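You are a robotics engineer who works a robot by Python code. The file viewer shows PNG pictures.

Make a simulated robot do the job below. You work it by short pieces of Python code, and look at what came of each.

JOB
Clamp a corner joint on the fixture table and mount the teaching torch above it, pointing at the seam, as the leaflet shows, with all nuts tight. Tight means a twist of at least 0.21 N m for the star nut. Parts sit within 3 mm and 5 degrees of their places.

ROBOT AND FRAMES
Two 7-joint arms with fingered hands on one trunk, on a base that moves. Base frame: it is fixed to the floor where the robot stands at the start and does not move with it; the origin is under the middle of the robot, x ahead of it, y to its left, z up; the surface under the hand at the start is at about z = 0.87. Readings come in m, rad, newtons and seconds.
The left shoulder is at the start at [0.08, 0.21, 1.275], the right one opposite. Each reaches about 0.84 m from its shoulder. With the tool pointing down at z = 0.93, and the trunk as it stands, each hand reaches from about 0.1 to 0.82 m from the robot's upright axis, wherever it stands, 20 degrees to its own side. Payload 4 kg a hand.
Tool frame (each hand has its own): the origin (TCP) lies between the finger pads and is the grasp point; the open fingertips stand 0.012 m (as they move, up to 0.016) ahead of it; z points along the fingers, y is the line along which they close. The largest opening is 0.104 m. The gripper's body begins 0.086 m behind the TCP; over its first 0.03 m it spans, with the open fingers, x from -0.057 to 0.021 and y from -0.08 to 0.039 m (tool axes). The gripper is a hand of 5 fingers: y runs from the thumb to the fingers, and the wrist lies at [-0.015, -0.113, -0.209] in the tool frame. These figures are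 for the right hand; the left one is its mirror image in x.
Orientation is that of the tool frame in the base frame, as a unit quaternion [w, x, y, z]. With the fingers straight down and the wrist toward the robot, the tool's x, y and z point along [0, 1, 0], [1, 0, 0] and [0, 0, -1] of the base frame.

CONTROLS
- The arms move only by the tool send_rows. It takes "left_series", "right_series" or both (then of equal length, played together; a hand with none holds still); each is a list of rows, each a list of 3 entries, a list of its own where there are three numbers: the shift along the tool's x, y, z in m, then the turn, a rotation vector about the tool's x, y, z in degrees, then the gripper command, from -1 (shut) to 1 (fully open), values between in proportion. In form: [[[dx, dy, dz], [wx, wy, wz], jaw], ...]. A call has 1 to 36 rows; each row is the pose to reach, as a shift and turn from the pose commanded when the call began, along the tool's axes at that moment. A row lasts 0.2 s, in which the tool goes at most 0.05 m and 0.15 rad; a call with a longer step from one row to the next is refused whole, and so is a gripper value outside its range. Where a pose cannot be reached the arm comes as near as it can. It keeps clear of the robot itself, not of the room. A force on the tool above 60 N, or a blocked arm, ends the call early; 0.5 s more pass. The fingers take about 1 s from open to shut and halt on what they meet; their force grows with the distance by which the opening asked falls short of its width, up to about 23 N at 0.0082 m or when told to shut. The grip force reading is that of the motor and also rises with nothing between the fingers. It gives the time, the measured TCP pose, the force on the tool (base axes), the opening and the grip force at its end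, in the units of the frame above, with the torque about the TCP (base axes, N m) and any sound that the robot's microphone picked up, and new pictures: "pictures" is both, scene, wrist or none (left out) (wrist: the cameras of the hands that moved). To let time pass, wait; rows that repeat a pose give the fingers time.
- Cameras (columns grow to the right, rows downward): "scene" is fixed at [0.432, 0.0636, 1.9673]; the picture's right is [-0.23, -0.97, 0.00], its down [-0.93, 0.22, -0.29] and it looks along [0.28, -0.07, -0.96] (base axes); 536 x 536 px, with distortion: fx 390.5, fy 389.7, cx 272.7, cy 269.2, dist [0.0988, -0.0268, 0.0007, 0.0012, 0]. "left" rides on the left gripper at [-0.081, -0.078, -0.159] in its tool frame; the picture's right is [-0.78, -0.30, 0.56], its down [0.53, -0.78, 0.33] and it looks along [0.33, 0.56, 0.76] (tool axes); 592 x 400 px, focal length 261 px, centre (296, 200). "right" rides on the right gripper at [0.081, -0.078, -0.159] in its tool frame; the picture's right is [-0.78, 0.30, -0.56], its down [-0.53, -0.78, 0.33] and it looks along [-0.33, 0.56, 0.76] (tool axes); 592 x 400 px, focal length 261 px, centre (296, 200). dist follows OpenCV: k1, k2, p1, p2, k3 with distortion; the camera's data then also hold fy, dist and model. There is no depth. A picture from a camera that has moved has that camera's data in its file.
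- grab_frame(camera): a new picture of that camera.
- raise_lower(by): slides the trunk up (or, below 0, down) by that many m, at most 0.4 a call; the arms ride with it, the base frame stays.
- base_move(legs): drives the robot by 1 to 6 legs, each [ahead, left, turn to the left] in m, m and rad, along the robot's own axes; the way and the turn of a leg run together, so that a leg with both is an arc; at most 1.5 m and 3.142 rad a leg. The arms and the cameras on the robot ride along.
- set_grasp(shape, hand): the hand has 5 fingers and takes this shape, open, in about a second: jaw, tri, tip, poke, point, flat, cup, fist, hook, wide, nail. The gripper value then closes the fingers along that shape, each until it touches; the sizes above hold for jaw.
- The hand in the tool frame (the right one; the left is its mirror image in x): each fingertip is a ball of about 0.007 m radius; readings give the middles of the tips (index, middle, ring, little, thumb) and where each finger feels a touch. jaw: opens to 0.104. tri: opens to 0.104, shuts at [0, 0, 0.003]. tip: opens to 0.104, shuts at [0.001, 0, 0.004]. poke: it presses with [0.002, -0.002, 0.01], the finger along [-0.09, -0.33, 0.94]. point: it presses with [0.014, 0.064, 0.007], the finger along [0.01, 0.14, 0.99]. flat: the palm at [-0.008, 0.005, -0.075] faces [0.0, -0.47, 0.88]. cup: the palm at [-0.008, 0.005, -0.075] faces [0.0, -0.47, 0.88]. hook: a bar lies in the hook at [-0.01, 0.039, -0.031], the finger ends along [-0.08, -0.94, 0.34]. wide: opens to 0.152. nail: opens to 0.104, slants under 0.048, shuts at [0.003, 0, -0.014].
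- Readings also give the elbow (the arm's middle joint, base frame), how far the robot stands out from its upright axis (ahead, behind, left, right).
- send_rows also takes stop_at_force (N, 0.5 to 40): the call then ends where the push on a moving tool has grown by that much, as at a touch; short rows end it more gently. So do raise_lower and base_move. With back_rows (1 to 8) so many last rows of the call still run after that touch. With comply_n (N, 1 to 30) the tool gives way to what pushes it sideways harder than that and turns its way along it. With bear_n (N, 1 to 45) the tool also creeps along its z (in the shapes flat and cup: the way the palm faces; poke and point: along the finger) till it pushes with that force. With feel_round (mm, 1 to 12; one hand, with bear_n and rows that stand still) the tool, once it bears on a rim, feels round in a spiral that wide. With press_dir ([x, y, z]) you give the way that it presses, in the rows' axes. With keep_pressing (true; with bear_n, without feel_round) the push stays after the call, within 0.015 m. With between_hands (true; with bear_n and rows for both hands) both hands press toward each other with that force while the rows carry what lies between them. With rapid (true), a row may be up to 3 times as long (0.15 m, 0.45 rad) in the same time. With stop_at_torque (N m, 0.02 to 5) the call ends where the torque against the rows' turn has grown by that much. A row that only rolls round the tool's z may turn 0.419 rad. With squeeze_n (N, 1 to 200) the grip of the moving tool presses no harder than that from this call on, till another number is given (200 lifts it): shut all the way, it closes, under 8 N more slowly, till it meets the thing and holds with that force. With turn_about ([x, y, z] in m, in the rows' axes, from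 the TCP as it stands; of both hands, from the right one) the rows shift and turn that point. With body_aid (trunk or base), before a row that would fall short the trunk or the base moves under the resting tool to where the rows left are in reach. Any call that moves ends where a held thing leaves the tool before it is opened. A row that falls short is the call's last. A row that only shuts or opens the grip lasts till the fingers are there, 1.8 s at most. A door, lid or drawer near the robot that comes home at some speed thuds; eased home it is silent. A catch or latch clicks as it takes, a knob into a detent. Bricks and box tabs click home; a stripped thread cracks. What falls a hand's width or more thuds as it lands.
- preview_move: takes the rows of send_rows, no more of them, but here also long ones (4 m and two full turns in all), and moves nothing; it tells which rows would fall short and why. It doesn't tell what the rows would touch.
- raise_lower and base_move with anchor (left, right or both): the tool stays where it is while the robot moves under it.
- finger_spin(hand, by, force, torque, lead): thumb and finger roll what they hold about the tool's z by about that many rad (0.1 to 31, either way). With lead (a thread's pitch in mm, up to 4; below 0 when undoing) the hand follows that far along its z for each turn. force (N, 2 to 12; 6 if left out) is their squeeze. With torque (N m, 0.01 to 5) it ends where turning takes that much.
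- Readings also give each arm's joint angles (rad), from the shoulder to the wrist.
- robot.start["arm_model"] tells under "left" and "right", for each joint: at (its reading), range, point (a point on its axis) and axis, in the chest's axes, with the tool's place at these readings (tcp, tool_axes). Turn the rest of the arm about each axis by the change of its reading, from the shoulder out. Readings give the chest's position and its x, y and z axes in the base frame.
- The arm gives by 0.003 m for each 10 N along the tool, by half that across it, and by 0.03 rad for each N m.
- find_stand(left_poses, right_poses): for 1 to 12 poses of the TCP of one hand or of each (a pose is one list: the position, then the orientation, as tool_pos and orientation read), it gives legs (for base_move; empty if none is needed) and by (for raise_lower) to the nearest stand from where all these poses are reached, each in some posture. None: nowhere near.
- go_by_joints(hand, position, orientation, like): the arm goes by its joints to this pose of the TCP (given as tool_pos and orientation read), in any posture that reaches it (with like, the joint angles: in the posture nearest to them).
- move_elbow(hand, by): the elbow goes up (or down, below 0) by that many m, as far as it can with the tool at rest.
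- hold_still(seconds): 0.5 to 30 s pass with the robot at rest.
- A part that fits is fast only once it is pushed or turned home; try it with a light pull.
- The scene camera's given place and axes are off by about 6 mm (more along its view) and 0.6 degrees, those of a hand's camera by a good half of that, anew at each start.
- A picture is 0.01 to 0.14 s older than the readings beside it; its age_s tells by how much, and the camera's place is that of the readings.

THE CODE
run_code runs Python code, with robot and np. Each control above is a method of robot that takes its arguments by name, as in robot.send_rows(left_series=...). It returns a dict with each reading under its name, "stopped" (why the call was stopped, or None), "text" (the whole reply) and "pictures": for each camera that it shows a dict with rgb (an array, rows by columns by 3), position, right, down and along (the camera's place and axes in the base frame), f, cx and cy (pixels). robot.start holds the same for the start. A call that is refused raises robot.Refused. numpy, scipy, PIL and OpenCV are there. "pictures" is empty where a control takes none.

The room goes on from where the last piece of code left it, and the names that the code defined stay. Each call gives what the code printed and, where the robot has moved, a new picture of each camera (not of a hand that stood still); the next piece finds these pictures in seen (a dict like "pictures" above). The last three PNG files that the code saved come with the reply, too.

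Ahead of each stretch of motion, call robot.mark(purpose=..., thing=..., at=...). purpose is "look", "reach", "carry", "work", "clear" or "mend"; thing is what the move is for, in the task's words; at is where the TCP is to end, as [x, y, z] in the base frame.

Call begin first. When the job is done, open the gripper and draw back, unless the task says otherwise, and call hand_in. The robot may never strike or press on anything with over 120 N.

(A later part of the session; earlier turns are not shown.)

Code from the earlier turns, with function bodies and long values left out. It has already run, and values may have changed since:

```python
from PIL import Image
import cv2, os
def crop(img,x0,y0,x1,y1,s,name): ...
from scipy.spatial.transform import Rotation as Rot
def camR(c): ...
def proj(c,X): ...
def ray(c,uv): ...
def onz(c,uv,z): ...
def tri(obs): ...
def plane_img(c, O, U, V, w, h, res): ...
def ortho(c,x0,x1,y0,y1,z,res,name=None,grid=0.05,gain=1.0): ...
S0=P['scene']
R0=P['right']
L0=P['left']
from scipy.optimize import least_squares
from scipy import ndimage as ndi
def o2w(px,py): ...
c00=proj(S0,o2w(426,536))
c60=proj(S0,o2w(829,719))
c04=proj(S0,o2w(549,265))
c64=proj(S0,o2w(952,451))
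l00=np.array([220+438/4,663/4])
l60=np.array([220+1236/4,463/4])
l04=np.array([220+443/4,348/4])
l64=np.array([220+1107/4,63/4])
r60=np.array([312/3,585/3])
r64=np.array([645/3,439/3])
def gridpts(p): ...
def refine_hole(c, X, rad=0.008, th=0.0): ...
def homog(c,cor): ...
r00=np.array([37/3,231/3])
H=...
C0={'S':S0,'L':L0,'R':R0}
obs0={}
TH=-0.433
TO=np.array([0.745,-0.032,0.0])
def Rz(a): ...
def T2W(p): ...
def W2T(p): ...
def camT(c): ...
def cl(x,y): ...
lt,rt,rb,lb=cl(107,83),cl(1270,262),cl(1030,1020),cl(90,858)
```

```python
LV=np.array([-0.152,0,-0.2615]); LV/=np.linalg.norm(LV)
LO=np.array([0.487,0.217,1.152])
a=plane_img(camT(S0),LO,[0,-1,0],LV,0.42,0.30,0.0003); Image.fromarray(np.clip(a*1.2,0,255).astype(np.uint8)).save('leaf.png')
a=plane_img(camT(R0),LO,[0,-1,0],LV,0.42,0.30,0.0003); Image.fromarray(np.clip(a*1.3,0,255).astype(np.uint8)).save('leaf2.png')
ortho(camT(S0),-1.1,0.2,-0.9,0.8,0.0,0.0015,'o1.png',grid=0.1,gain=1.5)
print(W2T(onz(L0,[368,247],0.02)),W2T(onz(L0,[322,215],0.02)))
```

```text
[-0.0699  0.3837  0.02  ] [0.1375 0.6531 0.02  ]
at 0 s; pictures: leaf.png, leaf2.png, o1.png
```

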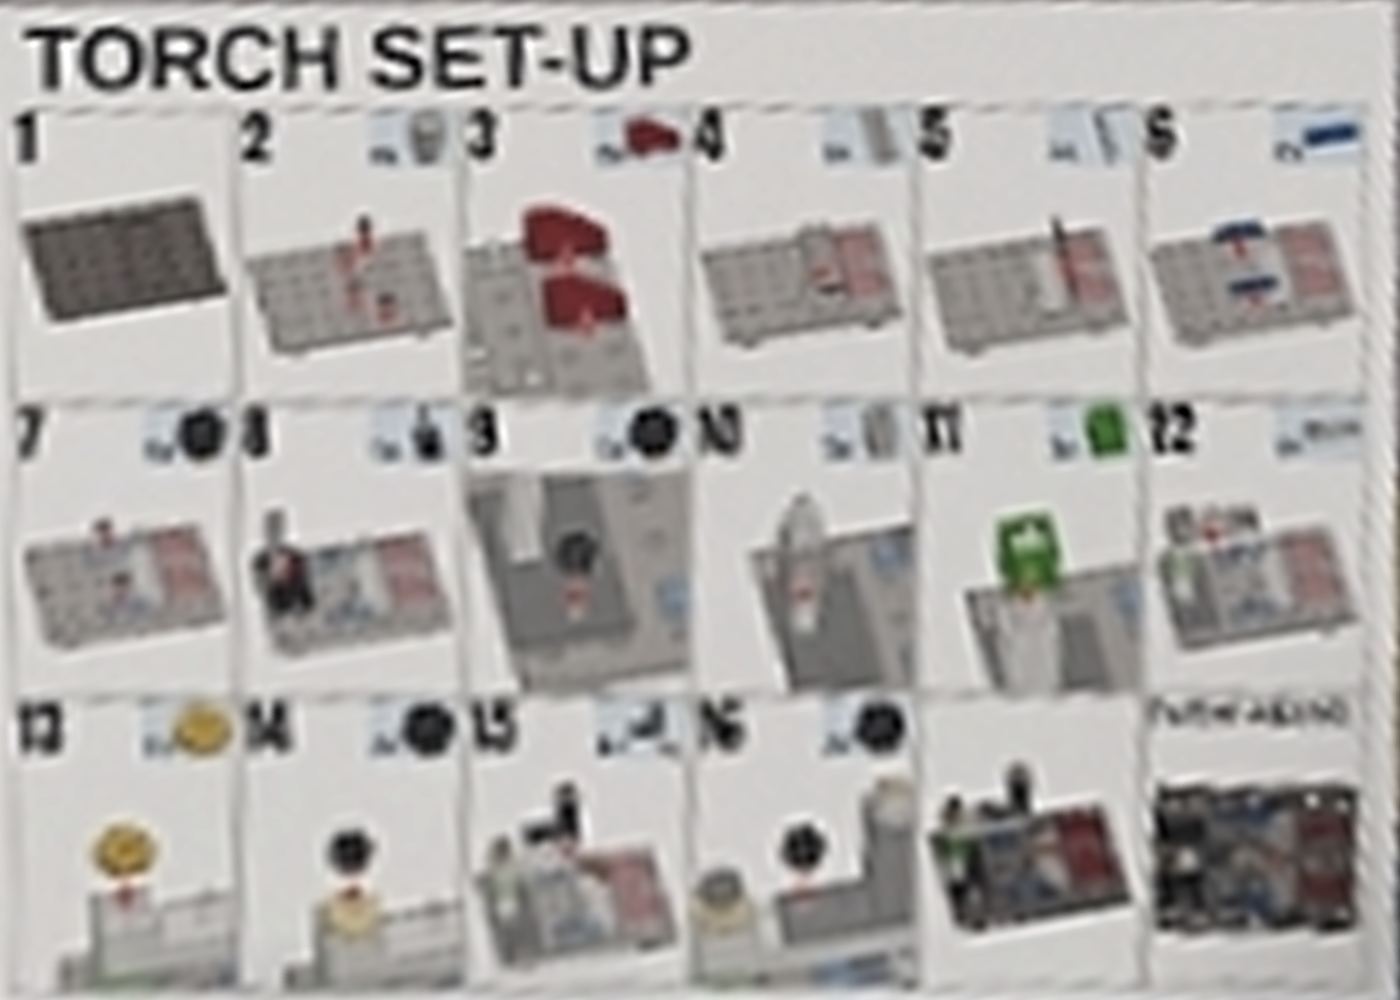

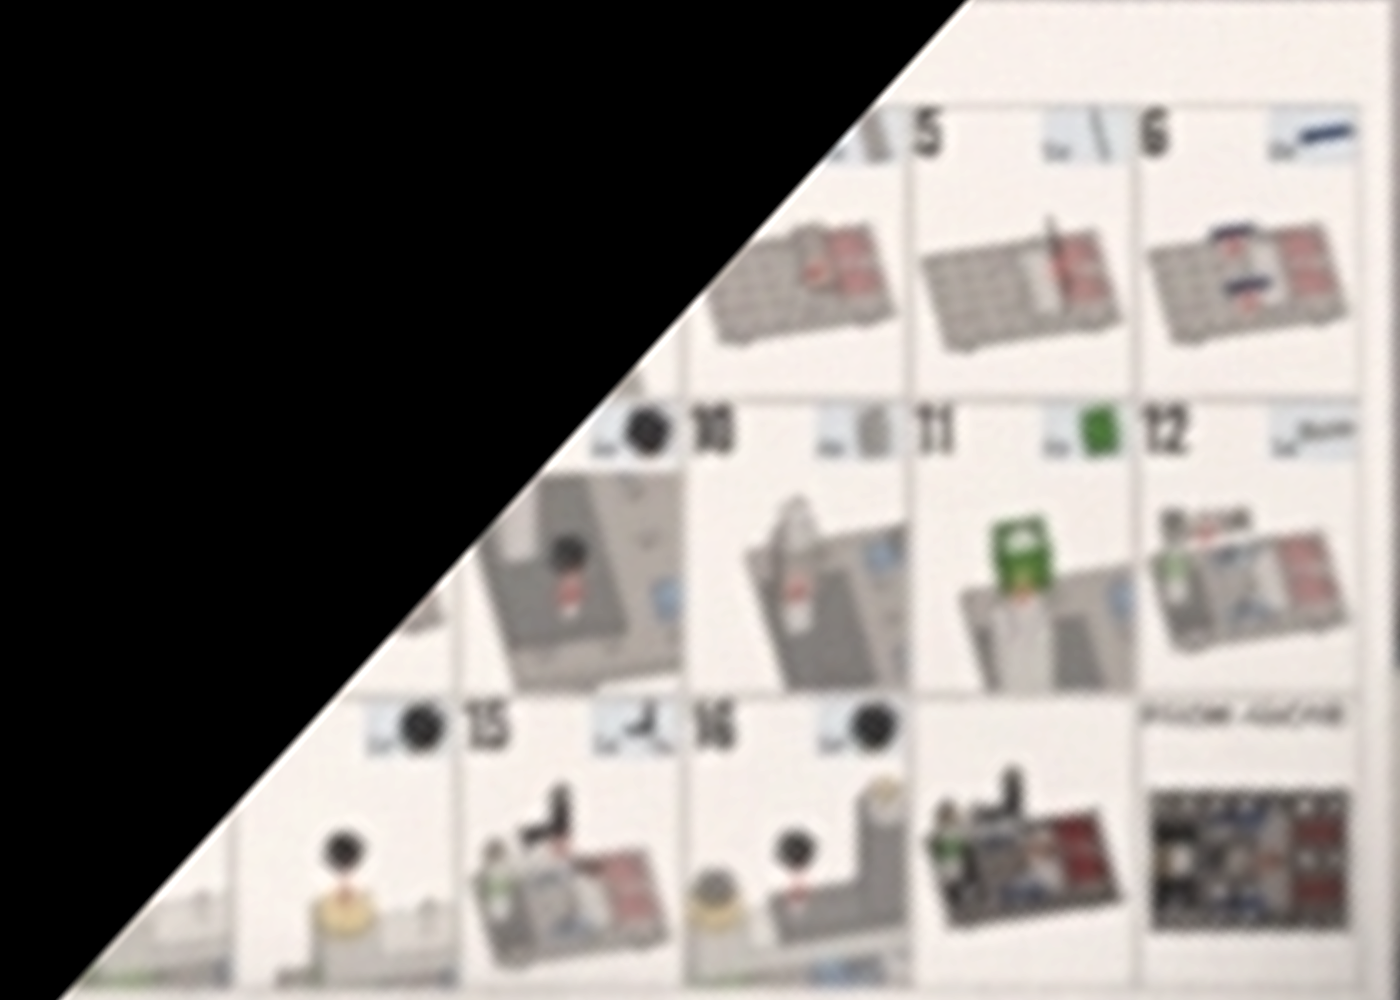

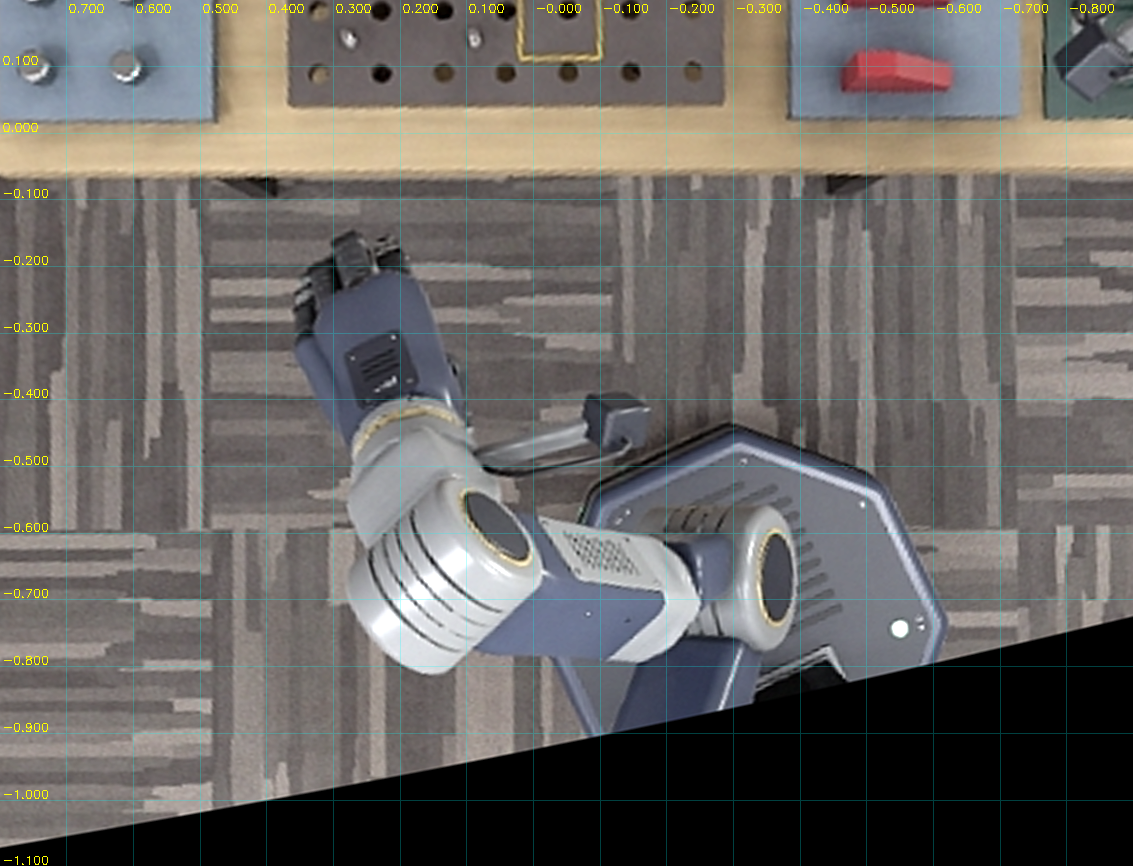

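```python
AM=robot.start['arm_model']
def fk(h,q,full=False):
    m=AM[h]; R=np.eye(3); t=np.zeros(3); pts=[];axs=[]
    for i in range(7):
        a=np.array(m['axis'][i]);a=a/np.linalg.norm(a); p=np.array(m['point'][i])
        pts.append(R@p+t); axs.append(R@a)
        Ri=Rot.from_rotvec(a*(q[i]-m['at'][i])).as_matrix()
        t=t+R@(p-Ri@p); R=R@Ri
    Rt=R@np.array(m['tool_axes']).T
    pt=R@np.array(m['tcp'])+t
    return (pt,Rt,np.array(pts),np.array(axs)) if full else (pt,Rt)
def ik(h,p,R,q0,iters=60):
    lo,hi=np.array(AM[h]['range']).T; q=np.clip(np.array(q0,float),lo+.02,hi-.02)
    for it in range(iters):
        pt,Rt,pts,axs=fk(h,q,True)
        e=np.r_[p-pt,0.3*Rot.from_matrix(R@Rt.T).as_rotvec()]
        J=np.r_[np.cross(axs,pt-pts).T,0.3*axs.T]
        s=(q-(lo+hi)/2)/((hi-lo)/2)
        w=np.ones(7)
        for _ in range(3):
            Jw=J*w; Jp=Jw.T@np.linalg.inv(Jw@Jw.T+1e-4*np.eye(6))
            dq=w*(Jp@e+(np.eye(7)-Jp@Jw)@(-0.15*s**3))
            bad=((q+dq>hi)|(q+dq<lo))&(w>0)
            if not bad.any(): break
            w[bad]=0
        q=np.clip(q+np.clip(dq,-.3,.3),lo,hi)
    pt,Rt,pts,axs=fk(h,q,True)
    return q,np.linalg.norm(p-pt),np.linalg.norm(Rot.from_matrix(R@Rt.T).as_rotvec()),pts[3]
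RD=np.array([[0,1,0],[1,0,0],[0,0,-1.]]).T
def Rx(a): return Rot.from_rotvec([a,0,0]).as_matrix()
def Ry(a): return Rot.from_rotvec([0,a,0]).as_matrix()
def Rdown(yaw,pitch=0,roll=0):  # degrees, in the bench frame; pitch>0: fingers point forward (along tool y)
    return Rz(np.radians(yaw))@Ry(-np.radians(pitch))@Rx(np.radians(roll))@RD
def chk(h,p,R,base=(-0.45,0,0),cz=1.275,q0=None):
    B=Rz(base[2]); pc=B.T@(np.array(p)-np.array([base[0],base[1],cz])); 
    q,ep,er,el=ik(h,pc,B.T@R,AM[h]['at'] if q0 is None else q0)
    return q,ep,er,B@el+np.array([base[0],base[1],cz])
for cz in (1.275,1.35,1.42):
  print('cz',cz)
  for h,p,yaw in [('left',(-0.09,0.37,0.9),0),('left',(-0.09,0.37,0.9),-90),('left',(0.22,0.35,1.0),0),('left',(0.1,-0.05,0.93),0),('left',(0.1,-0.05,0.93),-90),('left',(-0.1,-0.05,0.93),-45),('left',(0.29,0.1,0.92),0),('left',(0.0,0.13,1.15),0),('left',(0.0,0.13,1.2),-45),('right',(0.28,-0.33,1.1),0),('right',(-0.1,-0.28,0.9),0),('right',(0.27,-0.1,0.9),0),('right',(0,-0.05,0.92),90),('right',(0,0.0,1.2),0),('right',(0,0.13,1.15),45)]:
    q,ep,er,el=chk(h,p,Rdown(yaw),cz=cz); print(h,p,yaw,np.round(q,2),'%.3f %.3f'%(ep,er),np.round(el,2))
```

```text
cz 1.275
left (-0.09, 0.37, 0.9) 0 [-0.83  0.19  1.75  1.99  0.33 -1.56 -0.9 ] 0.000 0.000 [-0.35  0.15  0.98]
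left (-0.09, 0.37, 0.9) -90 [ 0.48  0.38  0.24  1.39  0.44 -1.99 -2.08] 0.066 0.155 [-0.29  0.25  0.99]
left (0.22, 0.35, 1.0) 0 [-0.05  1.08  0.83  0.99 -0.35 -1.29 -0.65] 0.000 0.000 [-0.12  0.18  1.12]
left (0.1, -0.05, 0.93) 0 [-0.95  0.69  0.58  1.28 -0.6  -1.26  0.37] 0.000 0.000 [-0.28  0.06  1.03]
left (0.1, -0.05, 0.93) -90 [-0.42  0.89  0.29  0.86  0.4  -1.58 -1.32] 0.000 0.000 [-0.17  0.12  1.07]
left (-0.1, -0.05, 0.93) -45 [-0.75  0.11  0.06  1.97  0.05 -1.44 -0.08] 0.000 0.000 [-0.36  0.2   0.97]
left (0.29, 0.1, 0.92) 0 [-0.29  1.13  0.56  0.44 -0.56 -0.86  0.09] 0.000 0.000 [-0.12  0.12  1.13]
left (0.0, 0.13, 1.15) 0 [-1.2   1.47  1.15  2.03 -1.21 -1.53 -0.75] 0.000 0.000 [-0.28 -0.07  1.24]
left (0.0, 0.13, 1.2) -45 [-0.94  1.85  1.26  1.84 -1.27 -1.85 -1.6 ] 0.000 0.000 [-0.22 -0.03  1.35]
right (0.28, -0.33, 1.1) 0 [ 0.38  1.34 -0.43  0.63  0.51 -1.28 -0.11] 0.000 0.000 [-0.11 -0.32  1.19]
right (-0.1, -0.28, 0.9) 0 [ 0.62 -0.26 -0.11  2.16  0.29 -1.35 -0.51] 0.000 0.000 [-0.45 -0.16  0.99]
right (0.27, -0.1, 0.9) 0 [-0.02  1.01 -0.53  0.58  0.22 -0.92  0.39] 0.000 0.000 [-0.13 -0.21  1.1 ]
right (0, -0.05, 0.92) 90 [ 0.62  0.8  -1.22  1.47  1.27 -1.36 -0.95] 0.000 0.000 [-0.21 -0.35  1.06]
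right (0, 0.0, 1.2) 0 [ 0.27  1.8  -1.25  1.76  1.21 -1.77  1.41] 0.000 0.000 [-0.1  -0.31  1.34]
right (0, 0.13, 1.15) 45 [ 0.03  1.46 -1.15  1.55  1.05 -1.47  0.62] 0.000 0.000 [-0.08 -0.23  1.24]
cz 1.35
left (-0.09, 0.37, 0.9) 0 [-0.46 -0.27  1.04  1.8   0.58 -1.11 -0.61] 0.000 0.000 [-0.46  0.24  1.06]
left (-0.09, 0.37, 0.9) -90 [ 1.27  0.55 -0.87  1.21  1.   -1.86 -1.95] 0.000 0.000 [-0.35  0.35  1.09]
left (0.22, 0.35, 1.0) 0 [-0.01  0.95  0.76  0.9  -0.23 -1.13 -0.63] 0.000 0.000 [-0.14  0.2   1.16]
left (0.1, -0.05, 0.93) 0 [-0.91  0.6   0.54  1.13 -0.58 -1.08  0.49] 0.000 0.000 [-0.29  0.08  1.09]
left (0.1, -0.05, 0.93) -90 [-0.43  0.85  0.38  0.68  0.36 -1.4  -1.46] 0.000 0.000 [-0.18  0.12  1.14]
left (-0.1, -0.05, 0.93) -45 [-0.78 -0.01  0.09  1.81  0.06 -1.16 -0.09] 0.000 0.000 [-0.39  0.23  1.05]
left (0.29, 0.1, 0.92) 0 [-0.19  1.16  0.5   0.06 -0.66 -0.58  0.27] 0.002 0.003 [-0.11  0.15  1.22]
left (0.0, 0.13, 1.15) 0 [-1.21  1.12  1.24  2.08 -0.89 -1.55 -0.64] 0.000 0.000 [-0.3  -0.05  1.21]
left (0.0, 0.13, 1.2) -45 [-0.94  1.68  1.42  1.93 -1.09 -1.78 -1.68] 0.000 0.000 [-0.21 -0.04  1.38]
right (0.28, -0.33, 1.1) 0 [ 0.37  1.2  -0.41  0.63  0.48 -1.15 -0.14] 0.000 0.000 [-0.12 -0.32  1.23]
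right (-0.1, -0.28, 0.9) 0 [ 0.62 -0.34 -0.09  1.96  0.33 -1.08 -0.62] 0.000 0.000 [-0.47 -0.14  1.07]
right (0.27, -0.1, 0.9) 0 [-0.1   1.03 -0.52  0.26  0.23 -0.65  0.38] 0.000 0.000 [-0.12 -0.19  1.18]
right (0, -0.05, 0.92) 90 [ 0.58  0.62 -1.15  1.32  1.14 -1.3  -1.14] 0.000 0.000 [-0.24 -0.32  1.1 ]
right (0, 0.0, 1.2) 0 [ 0.28  1.61 -1.38  1.85  1.02 -1.71  1.48] 0.000 0.000 [-0.09 -0.31  1.36]
right (0, 0.13, 1.15) 45 [ 0.03  1.22 -1.17  1.59  0.84 -1.41  0.59] 0.000 0.000 [-0.09 -0.24  1.24]
cz 1.42
left (-0.09, 0.37, 0.9) 0 [-0.83  0.42  2.09  1.58  0.28 -1.21 -1.42] 0.000 0.000 [-0.3   0.1   1.15]
left (-0.09, 0.37, 0.9) -90 [ 0.87  0.43 -0.22  0.98  0.59 -1.82 -2.24] 0.000 0.000 [-0.31  0.3   1.14]
left (0.22, 0.35, 1.0) 0 [ 0.06  0.88  0.71  0.73 -0.16 -0.94 -0.64] 0.000 0.000 [-0.15  0.21  1.22]
left (0.1, -0.05, 0.93) 0 [-0.88  0.57  0.53  0.93 -0.63 -0.88  0.6 ] 0.000 0.000 [-0.29  0.09  1.16]
left (0.1, -0.05, 0.93) -90 [-0.39  0.9   0.47  0.37  0.31 -1.18 -1.61] 0.000 0.000 [-0.17  0.12  1.22]
left (-0.1, -0.05, 0.93) -45 [-0.74 -0.05  0.04  1.61  0.07 -0.92 -0.11] 0.000 0.000 [-0.4   0.23  1.12]
left (0.29, 0.1, 0.92) 0 [-0.22  1.01  0.61  0.16 -0.72 -0.47  0.24] 0.030 0.040 [-0.14  0.15  1.25]
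left (0.0, 0.13, 1.15) 0 [-0.94  0.43  0.82  2.06 -0.35 -1.68 -0.09] 0.000 0.000 [-0.32  0.11  1.14]
left (0.0, 0.13, 1.2) -45 [-0.94  1.43  1.52  1.95 -0.81 -1.78 -1.68] 0.000 0.000 [-0.21 -0.04  1.38]
right (0.28, -0.33, 1.1) 0 [ 0.35  1.12 -0.38  0.54  0.46 -0.99 -0.19] 0.000 0.000 [-0.13 -0.31  1.27]
right (-0.1, -0.28, 0.9) 0 [ 0.62 -0.34 -0.08  1.72  0.39 -0.86 -0.73] 0.000 0.000 [-0.47 -0.14  1.14]
right (0.27, -0.1, 0.9) 0 [-0.09  0.92 -0.57  0.26  0.18 -0.5   0.47] 0.028 0.035 [-0.14 -0.2   1.23]
right (0, -0.05, 0.92) 90 [ 0.5   0.53 -1.06  1.12  1.1  -1.2  -1.32] 0.000 0.000 [-0.25 -0.29  1.16]
right (0, 0.0, 1.2) 0 [ 0.22  1.08 -1.22  1.87  0.48 -1.86  1.22] 0.000 0.000 [-0.12 -0.28  1.27]
right (0, 0.13, 1.15) 45 [-0.01  0.92 -1.06  1.57  0.57 -1.38  0.44] 0.000 0.000 [-0.14 -0.22  1.23]
at 0 s; pictures: none, as the robot has not moved
```

```python
from matplotlib.path import Path as MPath
```

```text
Traceback (most recent call last):
  File "code8", line 2, in <module>
    from matplotlib.path import Path as MPath
ModuleNotFoundError: No module named 'matplotlib'
at 0 s; pictures: none, as the robot has not moved
```

```python
def q2R(q): return Rot.from_quat([q[1],q[2],q[3],q[0]]).as_matrix()
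def R2q(R):
    q=Rot.from_matrix(R).as_quat(); return [float(q[3]),float(q[0]),float(q[1]),float(q[2])]
CAMT={}
for h,c in (('left',L0),('right',R0)):
    R=q2R(robot.start[h+'_orientation']); p=np.array(robot.start[h+'_tool_pos'])
    CAMT[h]=(R.T@(c['position']-p),camR(c)@R); print(h,CAMT[h])
def vcam(h,p,R):
    t,M=CAMT[h]; A=M@R.T
    return dict(position=np.array(p)+R@t,right=A[0],down=A[1],along=A[2],f=261.,cx=296.,cy=200.)
hm=np.zeros((400,592),np.uint8)
cv2.fillPoly(hm,[np.array([(0,262),(45,262),(130,195),(190,155),(235,152),(290,172),(292,195),(262,210),(240,208),(225,222),(265,240),(300,292),(345,325),(345,350),(300,345),(210,295),(165,370),(145,400),(0,400)])],1)
hd=ndi.distance_transform_edt(1-hm)-ndi.distance_transform_edt(hm)
LN=np.cross([0,-1,0],LV); LN=LN*np.sign(LN[2])
handpts=np.array([[-0.024,0.074,0.011],[0.058,0.074,-0.01],[0,-0.068,0.011],[0.058,0.06,-0.08],[-0.024,0.06,-0.08],[-0.081,-0.078,-0.139],[0.015,-0.113,-0.209]])
def lp(u,v): return LO+np.array([0,-u,0])+LV*v
def score(x,pts,verbose=False):
    p=x[:3];R=Rdown(*x[3:]); c=vcam('left',p,R)
    X=np.array([lp(*a) for a in pts]); uv=proj(c,X)
    du=proj(c,X+np.array([0,-.001,0]))-uv; dv=proj(c,X+LV*.001)-uv
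    sv=np.array([np.linalg.svd(np.array([a,b]))[1][1] for a,b in zip(du,dv)])
    pen=np.sum(np.maximum(0,10-uv[:,0])+np.maximum(0,uv[:,0]-582)+np.maximum(0,10-uv[:,1])+np.maximum(0,uv[:,1]-390))
    pen+=np.sum(np.maximum(0,8-ndi.map_coordinates(hd,[uv[:,1],uv[:,0]],order=1,mode='nearest')))
    Hh=p+handpts@R.T; cl=((Hh-LO)@LN).min(); zl=Hh[:,2].min()
    pen+=1000*max(0,0.04-cl)+1000*max(0,1.0-zl)
    if verbose: print(np.round(sv,2),np.round(uv).tolist(),cl,zl,pen)
    return -sv.min()-0.3*sv.mean()+0.05*pen+2e-5*np.sum(x[3:]**2)
from scipy.optimize import minimize
allp=[(u,v) for u in (0.005,0.14,0.28,0.41) for v in (0.035,0.12,0.21,0.29)]
for nm,pts in dict(all=allp,right=[(u,v) for u in (0.21,0.31,0.41) for v in (0.12,0.21,0.29)],left=[(u,v) for u in (0.005,0.11,0.21) for v in (0.04,0.12,0.21)]).items():
    best=None
    for k in range(6):
        x0=np.array([0.28,0.1,1.1,-20,30,0])+np.random.randn(6)*[.03,.05,.03,15,15,15]
        sc_=np.array([.01,.01,.01,5,5,5])
        s=minimize(lambda y:score(y*sc_,pts),x0/sc_,method='Nelder-Mead',options=dict(maxfev=900))
        if best is None or s.fun<best.fun: best=s
    x=best.x*sc_; print(nm,x); score(x,pts,True); print(chk('left',x[:3],Rdown(*x[3:])))
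```

```text
left (array([-0.0805, -0.0796, -0.1594]), array([[-0.7763, -0.2961,  0.5564],
       [ 0.5348, -0.7766,  0.3329],
       [ 0.3336,  0.5561,  0.7613]]))
right (array([ 0.0827, -0.0781, -0.1552]), array([[-0.7754,  0.2949, -0.5584],
       [-0.5348, -0.7769,  0.3323],
       [-0.3358,  0.5563,  0.7601]]))
all [  0.3245   0.1915   1.1903 -21.4299  22.665   -8.507 ]
[0.75 0.73 0.71 0.7  0.7  0.69 0.67 0.66 0.65 0.64 0.63 0.62 0.61 0.6  0.59 0.58] [[269.0, 233.0], [310.0, 280.0], [353.0, 330.0], [391.0, 374.0], [343.0, 168.0], [382.0, 215.0], [423.0, 263.0], [459.0, 305.0], [414.0, 106.0], [452.0, 151.0], [491.0, 198.0], [525.0, 240.0], [476.0, 53.0], [512.0, 96.0], [549.0, 142.0], [582.0, 183.0]] 0.10153498538483696 1.1540576999488719 0.0
(array([-0.0254,  1.4059,  0.614 ,  0.6604,  0.1267, -1.2295, -0.7021]), np.float64(1.71331360674818e-05), np.float64(6.919086799051463e-05), array([-0.0806,  0.1922,  1.2106]))
right [  0.3492  -0.001    1.071   -3.9171  34.2309 -13.1144]
[0.94 1.   1.04 0.98 1.04 1.09 0.99 1.07 1.13] [[295.0, 227.0], [336.0, 308.0], [376.0, 387.0], [381.0, 182.0], [429.0, 263.0], [475.0, 343.0], [474.0, 133.0], [528.0, 214.0], [582.0, 295.0]] 0.04000009833768957 1.023873656155286 0.0
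(array([-0.4429,  1.0688,  0.5502,  0.7142, -0.1179, -0.4695, -0.1805]), np.float64(1.3137291642436124e-05), np.float64(1.4403829026350099e-05), array([-0.1474,  0.0924,  1.1166]))
left [  0.3729   0.1859   1.1327 -19.8952  24.173   -0.1223]
[0.91 0.93 0.94 0.93 0.94 0.95 0.94 0.95 0.97] [[264.0, 226.0], [315.0, 280.0], [374.0, 342.0], [333.0, 158.0], [386.0, 212.0], [447.0, 274.0], [401.0, 92.0], [456.0, 146.0], [518.0, 207.0]] 0.040000000069019284 1.0947812631721583 0.0
(array([-0.0243,  1.3813,  0.5572,  0.4457,  0.088 , -0.8812, -0.7389]), np.float64(5.8279772390934e-05), np.float64(0.00013290707158472492), array([-0.0823,  0.1935,  1.2028]))
at 0 s; pictures: none, as the robot has not moved
```

```python
ST=dict(robot.start); LOG=[]; PICS=[]
def upd(r,tag=''):
    global ST
    for k,v in r.items():
        if k!='pictures': ST[k]=v
    for k,c in (r.get('pictures') or {}).items():
        c=dict(c); c['cam']=k; c['tag']=tag; c['base']=np.array(ST['robot x, y, heading'])
        if k!='scene': c['tp']=np.array(ST[k+'_tool_pos']); c['tq']=np.array(ST[k+'_orientation'])
        PICS.append(c)
    return r
def pose(h): return W2T(ST[h+'_tool_pos']), Rz(TH).T@q2R(ST[h+'_orientation'])
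def ypr(R):
    e=Rot.from_matrix(R@RD.T).as_euler('ZYX',degrees=True); return np.array([e[0],-e[1],e[2]])
def show(h,r=None):
    p,R=pose(h); F=np.array(ST[h+'_force'])@Rz(TH); M=np.array(ST[h+'_wrist_torque'])@Rz(TH)
    print('t%.1f'%ST['t'],h,'p',p,'ypr',np.round(ypr(R),1),'F',np.round(F,1),'M',np.round(M,2),'w',ST[h+'_grip_width'],'gf',ST[h+'_gripper_force'],'q',np.round(ST[h+'_joint angles'],2),'stop:',ST['stopped'])
    ex=[l for l in ST['text'].split('\n') if not any(l.startswith(a) for a in ('t:','left_tool','left_ori','left_force','left_wrist','left_grip','left_shape','left_fingertips','left_joint','left_elbow','right_tool','right_ori','right_force','right_wrist','right_grip','right_shape','right_fingertips','right_joint','right_elbow','trunk travel','robot x','stands out','chest '))]
    if ex: print('   ',' | '.join(ex))
def mark(purpose,thing,at): robot.mark(purpose=purpose,thing=thing,at=[round(float(a),4) for a in T2W(at)])
x,y,hh=ST['robot x, y, heading']; tgt=T2W([-0.45,0,0]); d=Rz(hh).T@(tgt-np.array([x,y,0])); th=TH-hh
al=Rz(-th/2)@d*(th/2)/np.sin(th/2); print(al,th)
mark('reach','fixture table',[0.03,0.139,1.152])
r=upd(robot.base_move(legs=[[float(al[0]),float(al[1]),float(th)]]),'base')
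print(r['text']); show('left'); show('right'); print(W2T(ST['chest position']))
```

```text
[0.2999 0.2235 0.    ] -0.437
t: 3.0
left_tool_pos: [0.8295, 0.0766, 1.1531]
left_orientation: [-0.001, 0.844, 0.536, 0.0]
left_force: [0.0, 0.1, -0.4]
left_wrist_torque: [0.0, 0.01, 0.01]
left_grip_width: 0.1039
left_gripper_force: 0.0
left_shape: jaw
left_fingertips: [[-0.0062, 0.0583, 0.0039], [0.0111, 0.0592, 0.0043], [0.0281, 0.0598, 0.0], [0.0432, 0.0575, -0.0193], [-0.0002, -0.0588, 0.0019]]
left_joint angles: [-0.721, 1.03, 0.618, 1.96, -0.707, -2.016, -0.414]
left_elbow: [0.5893, 0.0779, 1.1079]
right_tool_pos: [0.6972, -0.3429, 1.1872]
right_orientation: [-0.001, 0.844, 0.536, 0.0]
right_force: [0.3, 0.5, 0.3]
right_wrist_torque: [-0.01, 0.01, 0.0]
right_grip_width: 0.1036
right_gripper_force: 0.1
right_shape: jaw
right_fingertips: [[0.0062, 0.0575, 0.0022], [-0.0115, 0.0592, 0.004], [-0.0278, 0.0591, 0.0005], [-0.0432, 0.0567, -0.0185], [0.0004, -0.0595, 0.0018]]
right_joint angles: [0.552, 1.119, -0.34, 1.658, 0.538, -2.014, 0.122]
right_elbow: [0.4594, -0.2944, 1.1262]
trunk travel left (down, up): [-0.65, 0.19]
robot x, y, heading: [0.3344, 0.1542, -0.439]
stands out: [0.613, 0.27, 0.3, 0.417]
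chest position: [0.3396, 0.1511, 1.2745]
chest axes: [[0.9051, -0.4252, -0.003], [0.4252, 0.9051, 0.0008], [0.0023, -0.002, 1.0]]
t3.0 left p [0.0311 0.134  1.1531] ypr [-0.4 -0.1  0.1] F [-0.   0.1 -0.4] M [-0.    0.01  0.01] w 0.1039 gf 0.0 q [-0.72  1.03  0.62  1.96 -0.71 -2.02 -0.41] stop: None
t3.0 right p [ 0.0871 -0.3023  1.1872] ypr [-0.4 -0.1  0.1] F [0.1 0.6 0.3] M [-0.01  0.    0.  ] w 0.1036 gf 0.1 q [ 0.55  1.12 -0.34  1.66  0.54 -2.01  0.12] stop: None
[-0.4448 -0.0039  1.2745]
at 3 s; pictures: scene, right, left
```

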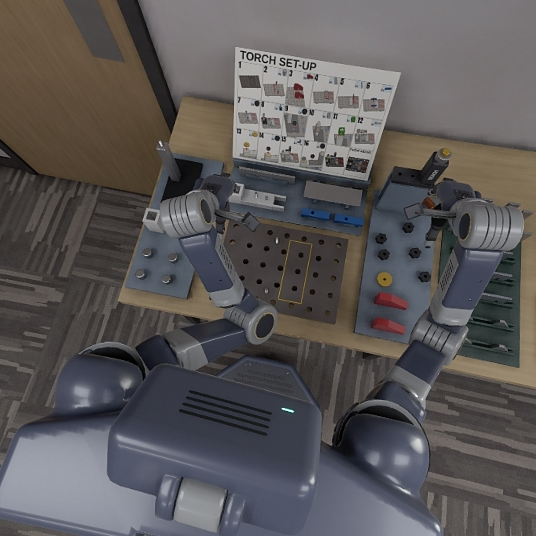

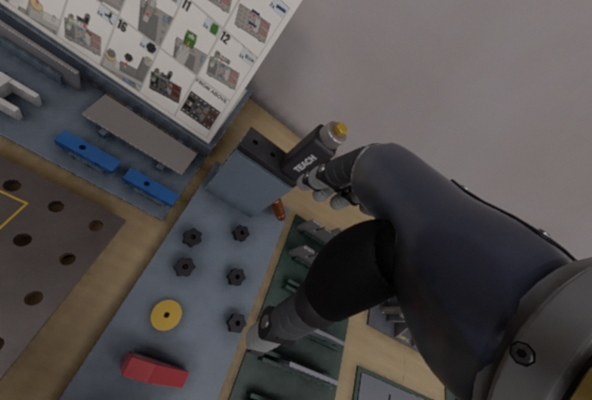

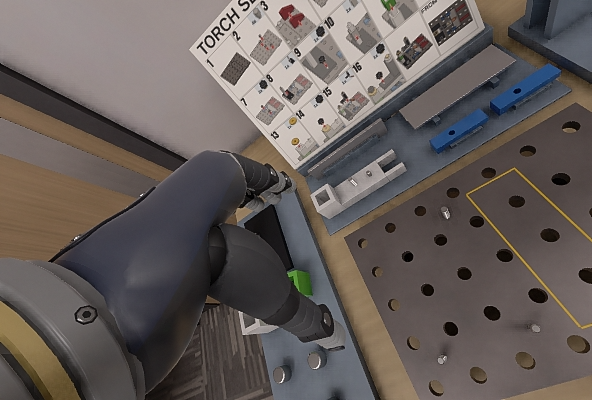

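```python
from scipy.spatial.transform import Slerp
def path(p0,R0_,wps,v=0.04,w=0.125,blend=0.03,nmin=2,ease=True):
    """wps: list of (p,R). Returns list of poses at 0.2 s, corners rounded, eased ends."""
    Ps=[np.array(p0,float)]+[np.array(a[0],float) for a in wps]; Rs=[R0_]+[a[1] for a in wps]
    cost=[max(np.linalg.norm(Ps[i+1]-Ps[i])/v,np.linalg.norm(Rot.from_matrix(Rs[i+1]@Rs[i].T).as_rotvec())/w,1e-3) for i in range(len(wps))]
    s=np.r_[0,np.cumsum(cost)]; L=s[-1]
    ss=np.linspace(0,L,max(50,int(L*40))); ds=ss[1]-ss[0]
    Pd=np.stack([np.interp(ss,s,np.array(Ps)[:,k]) for k in range(3)],1)
    Rd=Slerp(s,Rot.from_matrix(np.array(Rs)))(np.clip(ss,0,L))
    rv=(Rot.from_matrix(Rs[0]).inv()*Rd).as_rotvec()
    X=np.c_[Pd,rv]
    k=int(min(blend/v,L/3)/ds)
    if len(wps)>1 and k>0:
        Xp=np.r_[2*X[0]-X[k:0:-1],X,2*X[-1]-X[-2:-k-2:-1]]
        X=np.stack([np.convolve(Xp[:,j],np.ones(2*k+1)/(2*k+1),'valid') for j in range(6)],1)
    ta=2.0 if ease else 1e-6
    n=max(nmin,int(np.ceil(L+ta*0.999))); ta=min(ta,n/2)
    t=np.arange(1,n+1); vm=L/(n-ta)
    u=np.where(t<ta,0.5*vm*t*t/ta,np.where(t>n-ta,L-0.5*vm*(n-t)**2/ta,vm*(t-ta/2)))
    Y=np.stack([np.interp(u,ss,X[:,j]) for j in range(6)],1)
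    return [(y[:3],Rs[0]@Rot.from_rotvec(y[3:]).as_matrix()) for y in Y]
JAW={'left':1.0,'right':1.0}; CMD={'left':None,'right':None}
def base_pose(h):
    return CMD[h] if CMD[h] is not None else pose(h)
def torows(h,poses,jaw=None,b=None):
    p0,R0_=b if b is not None else base_pose(h); n=len(poses)
    if jaw is None: js=[JAW[h]]*n
    elif np.ndim(jaw)==0: js=[jaw]*n
    else: js=list(jaw)
    return [[[float(a) for a in R0_.T@(p-p0)],[float(a) for a in Rot.from_matrix(R0_.T@R).as_rotvec(degrees=True)],float(j)] for (p,R),j in zip(poses,js)]
def send(h,poses,jaw=None,tag='',pictures='wrist',quiet=False,**kw):
    rows=torows(h,poses,jaw)
    r=upd(robot.send_rows(**{h+'_series':rows},pictures=pictures,**kw),tag)
    JAW[h]=rows[-1][2]; CMD[h]=None
    if not quiet: show(h)
    return r
def go(h,wps,jaw=None,v=0.04,w=0.125,blend=0.03,tag='',pictures='wrist',nmin=2,**kw):
    ps=path(*base_pose(h),wps,v=v,w=w,blend=blend,nmin=nmin)
    return send(h,ps,jaw,tag,pictures,**kw)
def prev(h,wps,**kw):
    ps=path(*base_pose(h),wps,**kw); r=robot.preview_move(**{h+'_series':torows(h,ps)}); print(len(ps),r['text'])
def last(cam): return [c for c in PICS if c['cam']==cam][-1]
for nm,pts in dict(right=[(u,v) for u in (0.28,0.345,0.41) for v in (0.21,0.29)]+[(0.14,0.21),(0.14,0.29),(0.21,0.1)],right2=[(u,v) for u in (0.28,0.345,0.41) for v in (0.21,0.29)],left=[(u,v) for u in (0.07,0.14,0.21) for v in (0.05,0.12,0.21)]).items():
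    best=None
    for k in range(8):
        x0=np.array([0.33,0.1,1.1,-20,30,0])+np.random.randn(6)*[.03,.05,.03,15,15,15]
        s=minimize(lambda y:score(y*sc_,pts),x0/sc_,method='Nelder-Mead',options=dict(maxfev=1200))
        if best is None or s.fun<best.fun: best=s
    x=best.x*sc_; print(nm,x); score(x,pts,True); print(chk('left',x[:3],Rdown(*x[3:])))
```

```text
right [  0.318    0.0945   1.0356 -21.9424  21.9385   5.5029]
[0.98 0.99 1.   1.01 1.02 1.04 0.94 0.94 0.94] [[425.0, 130.0], [486.0, 181.0], [470.0, 79.0], [533.0, 131.0], [517.0, 27.0], [582.0, 79.0], [333.0, 232.0], [391.0, 282.0], [298.0, 114.0]] 0.0400006546163633 1.0000005536149215 0.0
(array([-0.3144,  1.0225,  0.5258,  0.8555, -0.0158, -0.8405, -0.6084]), np.float64(3.939262123618784e-06), np.float64(2.0498999898937854e-05), array([-0.1413,  0.1251,  1.1047]))
right2 [  0.3492  -0.0476   1.0569   4.5152  40.9885 -11.0341]
[1.06 1.14 1.17 1.27 1.26 1.4 ] [[363.0, 296.0], [405.0, 390.0], [434.0, 270.0], [486.0, 369.0], [516.0, 240.0], [582.0, 345.0]] 0.04000024225693993 1.004109654884363 0.0
(array([-0.4904,  1.0433,  0.2596,  0.5657, -1.1004, -0.3531,  1.0486]), np.float64(4.834367501031873e-05), np.float64(8.213679971134038e-05), array([-0.1555,  0.089 ,  1.1081]))
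left [ 0.3493  0.2245  1.0936 -7.0109 24.2016  1.6269]
[0.99 1.   0.99 1.06 1.08 1.07 1.15 1.16 1.17] [[333.0, 121.0], [377.0, 175.0], [435.0, 246.0], [392.0, 69.0], [440.0, 127.0], [503.0, 203.0], [459.0, 10.0], [512.0, 72.0], [581.0, 153.0]] 0.04009757603739376 1.0556844892200463 0.0
(array([-0.1181,  1.1596,  0.5527,  0.7842, -0.087 , -0.8562, -0.5139]), np.float64(7.685339231093321e-06), np.float64(2.950835371679372e-05), array([-0.1081,  0.1691,  1.1404]))
at 3 s; pictures: none, as the robot has not moved
```

```python
tp=np.array([0.315,0.085,1.045]); tR=Rdown(-22,24,4)
mark('look','leaflet',tp)
go('left',[(tp,tR)],tag='leaf1')
c=camT(last('left'))
a=plane_img(c,LO,[0,-1,0],LV,0.42,0.30,0.00028); Image.fromarray(a).save('leaf.png')
```

```text
t5.4 left p [0.3165 0.086  1.046 ] ypr [-22.1  23.6   3.9] F [-0.5 -0.1 -0.3] M [ 0.04  0.01 -0.01] w 0.1039 gf 0.1 q [-0.42  1.04  0.75  0.96 -0.06 -0.88 -0.74] stop: None
    left joints allow a turn about the tool's z of: [1.047, -1.571]
at 5 s; pictures: scene, left, leaf.png
```

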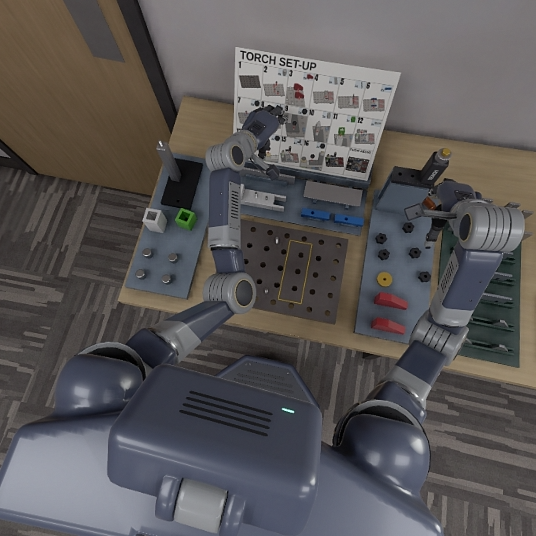

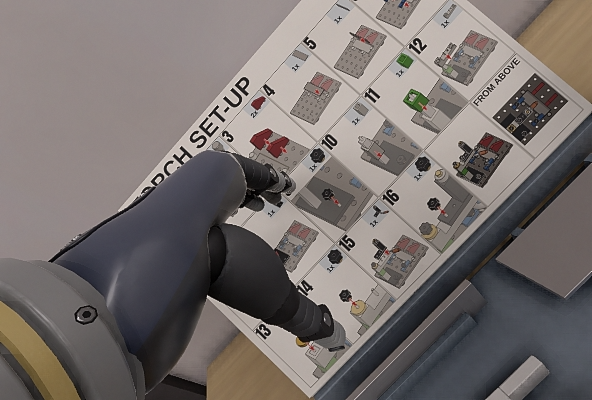

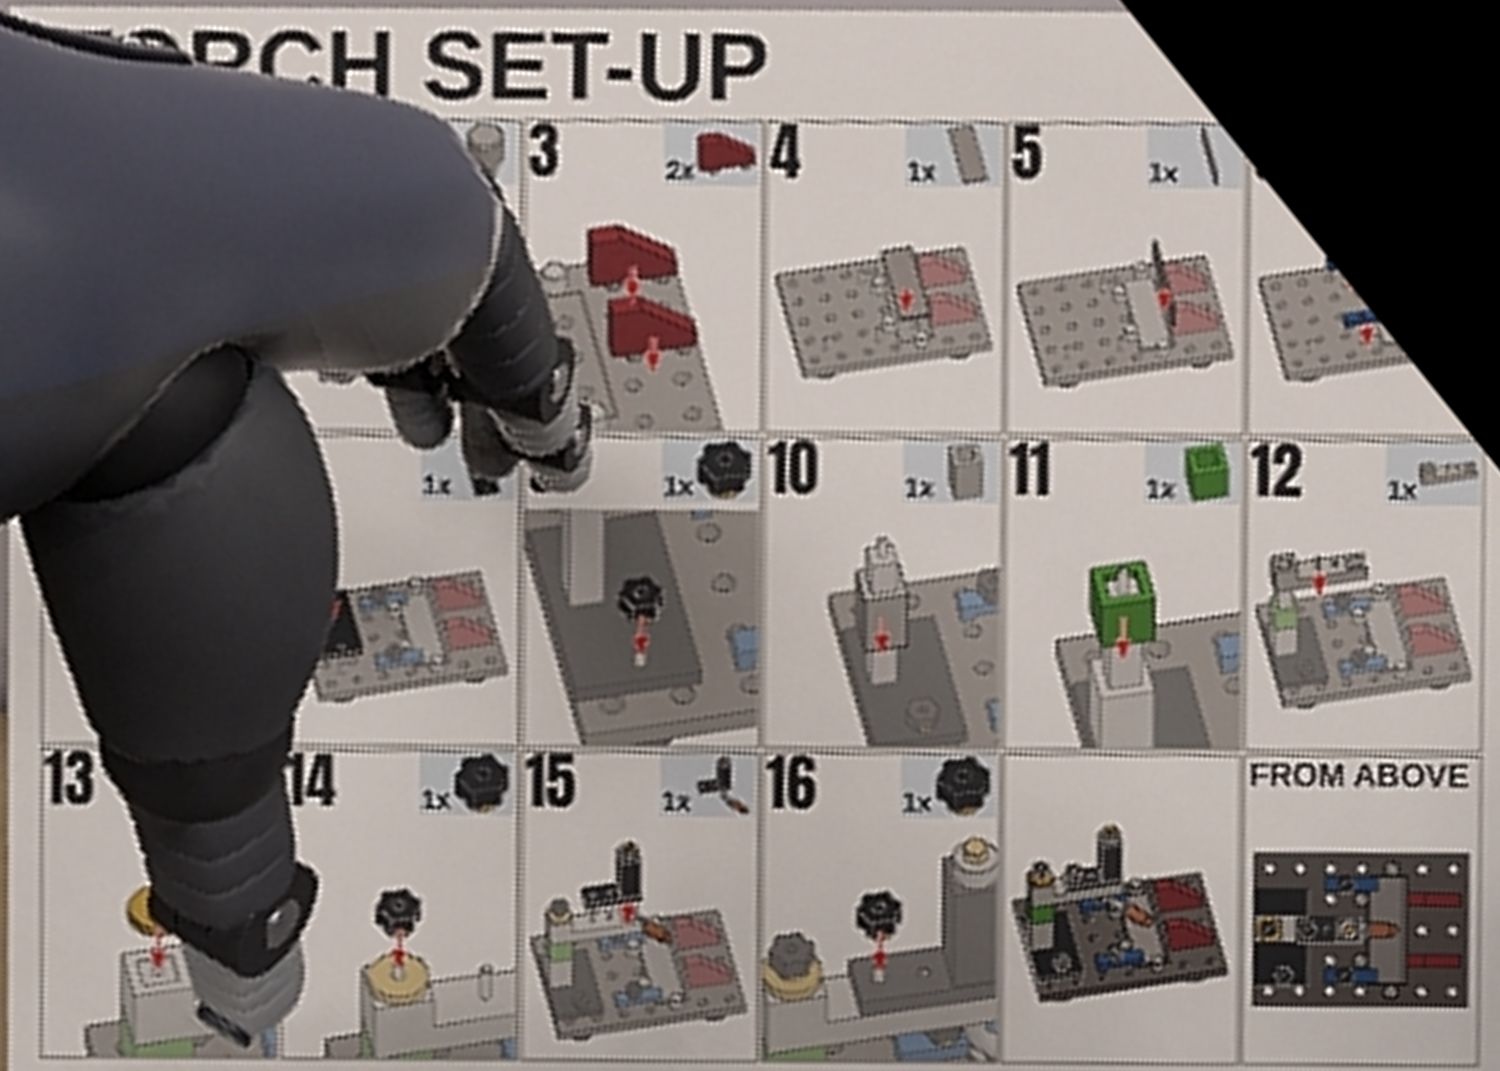

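```python
def avg(cam,n=4):
    cs=[]
    for i in range(n):
        r=robot.grab_frame(camera=cam); cs.append(r['pictures'][cam])
    c=dict(cs[-1]); c['rgb']=np.clip(np.mean([a['rgb'].astype(float) for a in cs],0)+.5,0,255).astype(np.uint8)
    c['cam']=cam;c['tag']='avg';c['base']=np.array(ST['robot x, y, heading'])
    if cam!='scene': c['tp']=np.array(ST[cam+'_tool_pos']); c['tq']=np.array(ST[cam+'_orientation'])
    PICS.append(c); return c
LF1=camT(avg('left'))
def panel(c,k,res=0.00009,g=1.35):
    i=(k-1)%6; j=(k-1)//6
    a=plane_img(c,lp(0.010+i*0.0675,0.033+j*0.088),[0,-1,0],LV,0.069,0.089,res)
    return np.clip(a*g,0,255).astype(np.uint8)
a=plane_img(LF1,lp(0.348,0.235),[0,-1,0],LV,0.067,0.05,0.00005); Image.fromarray(np.clip(255*(a/255.)**0.7*1.2,0,255).astype(np.uint8)).save('p1.png')
Image.fromarray(np.hstack([panel(LF1,k) for k in (3,4)])).save('p2.png')
Image.fromarray(np.hstack([panel(LF1,k) for k in (15,17)])).save('p3.png')
```

```text
at 5 s; pictures: p1.png, p2.png, p3.png
```

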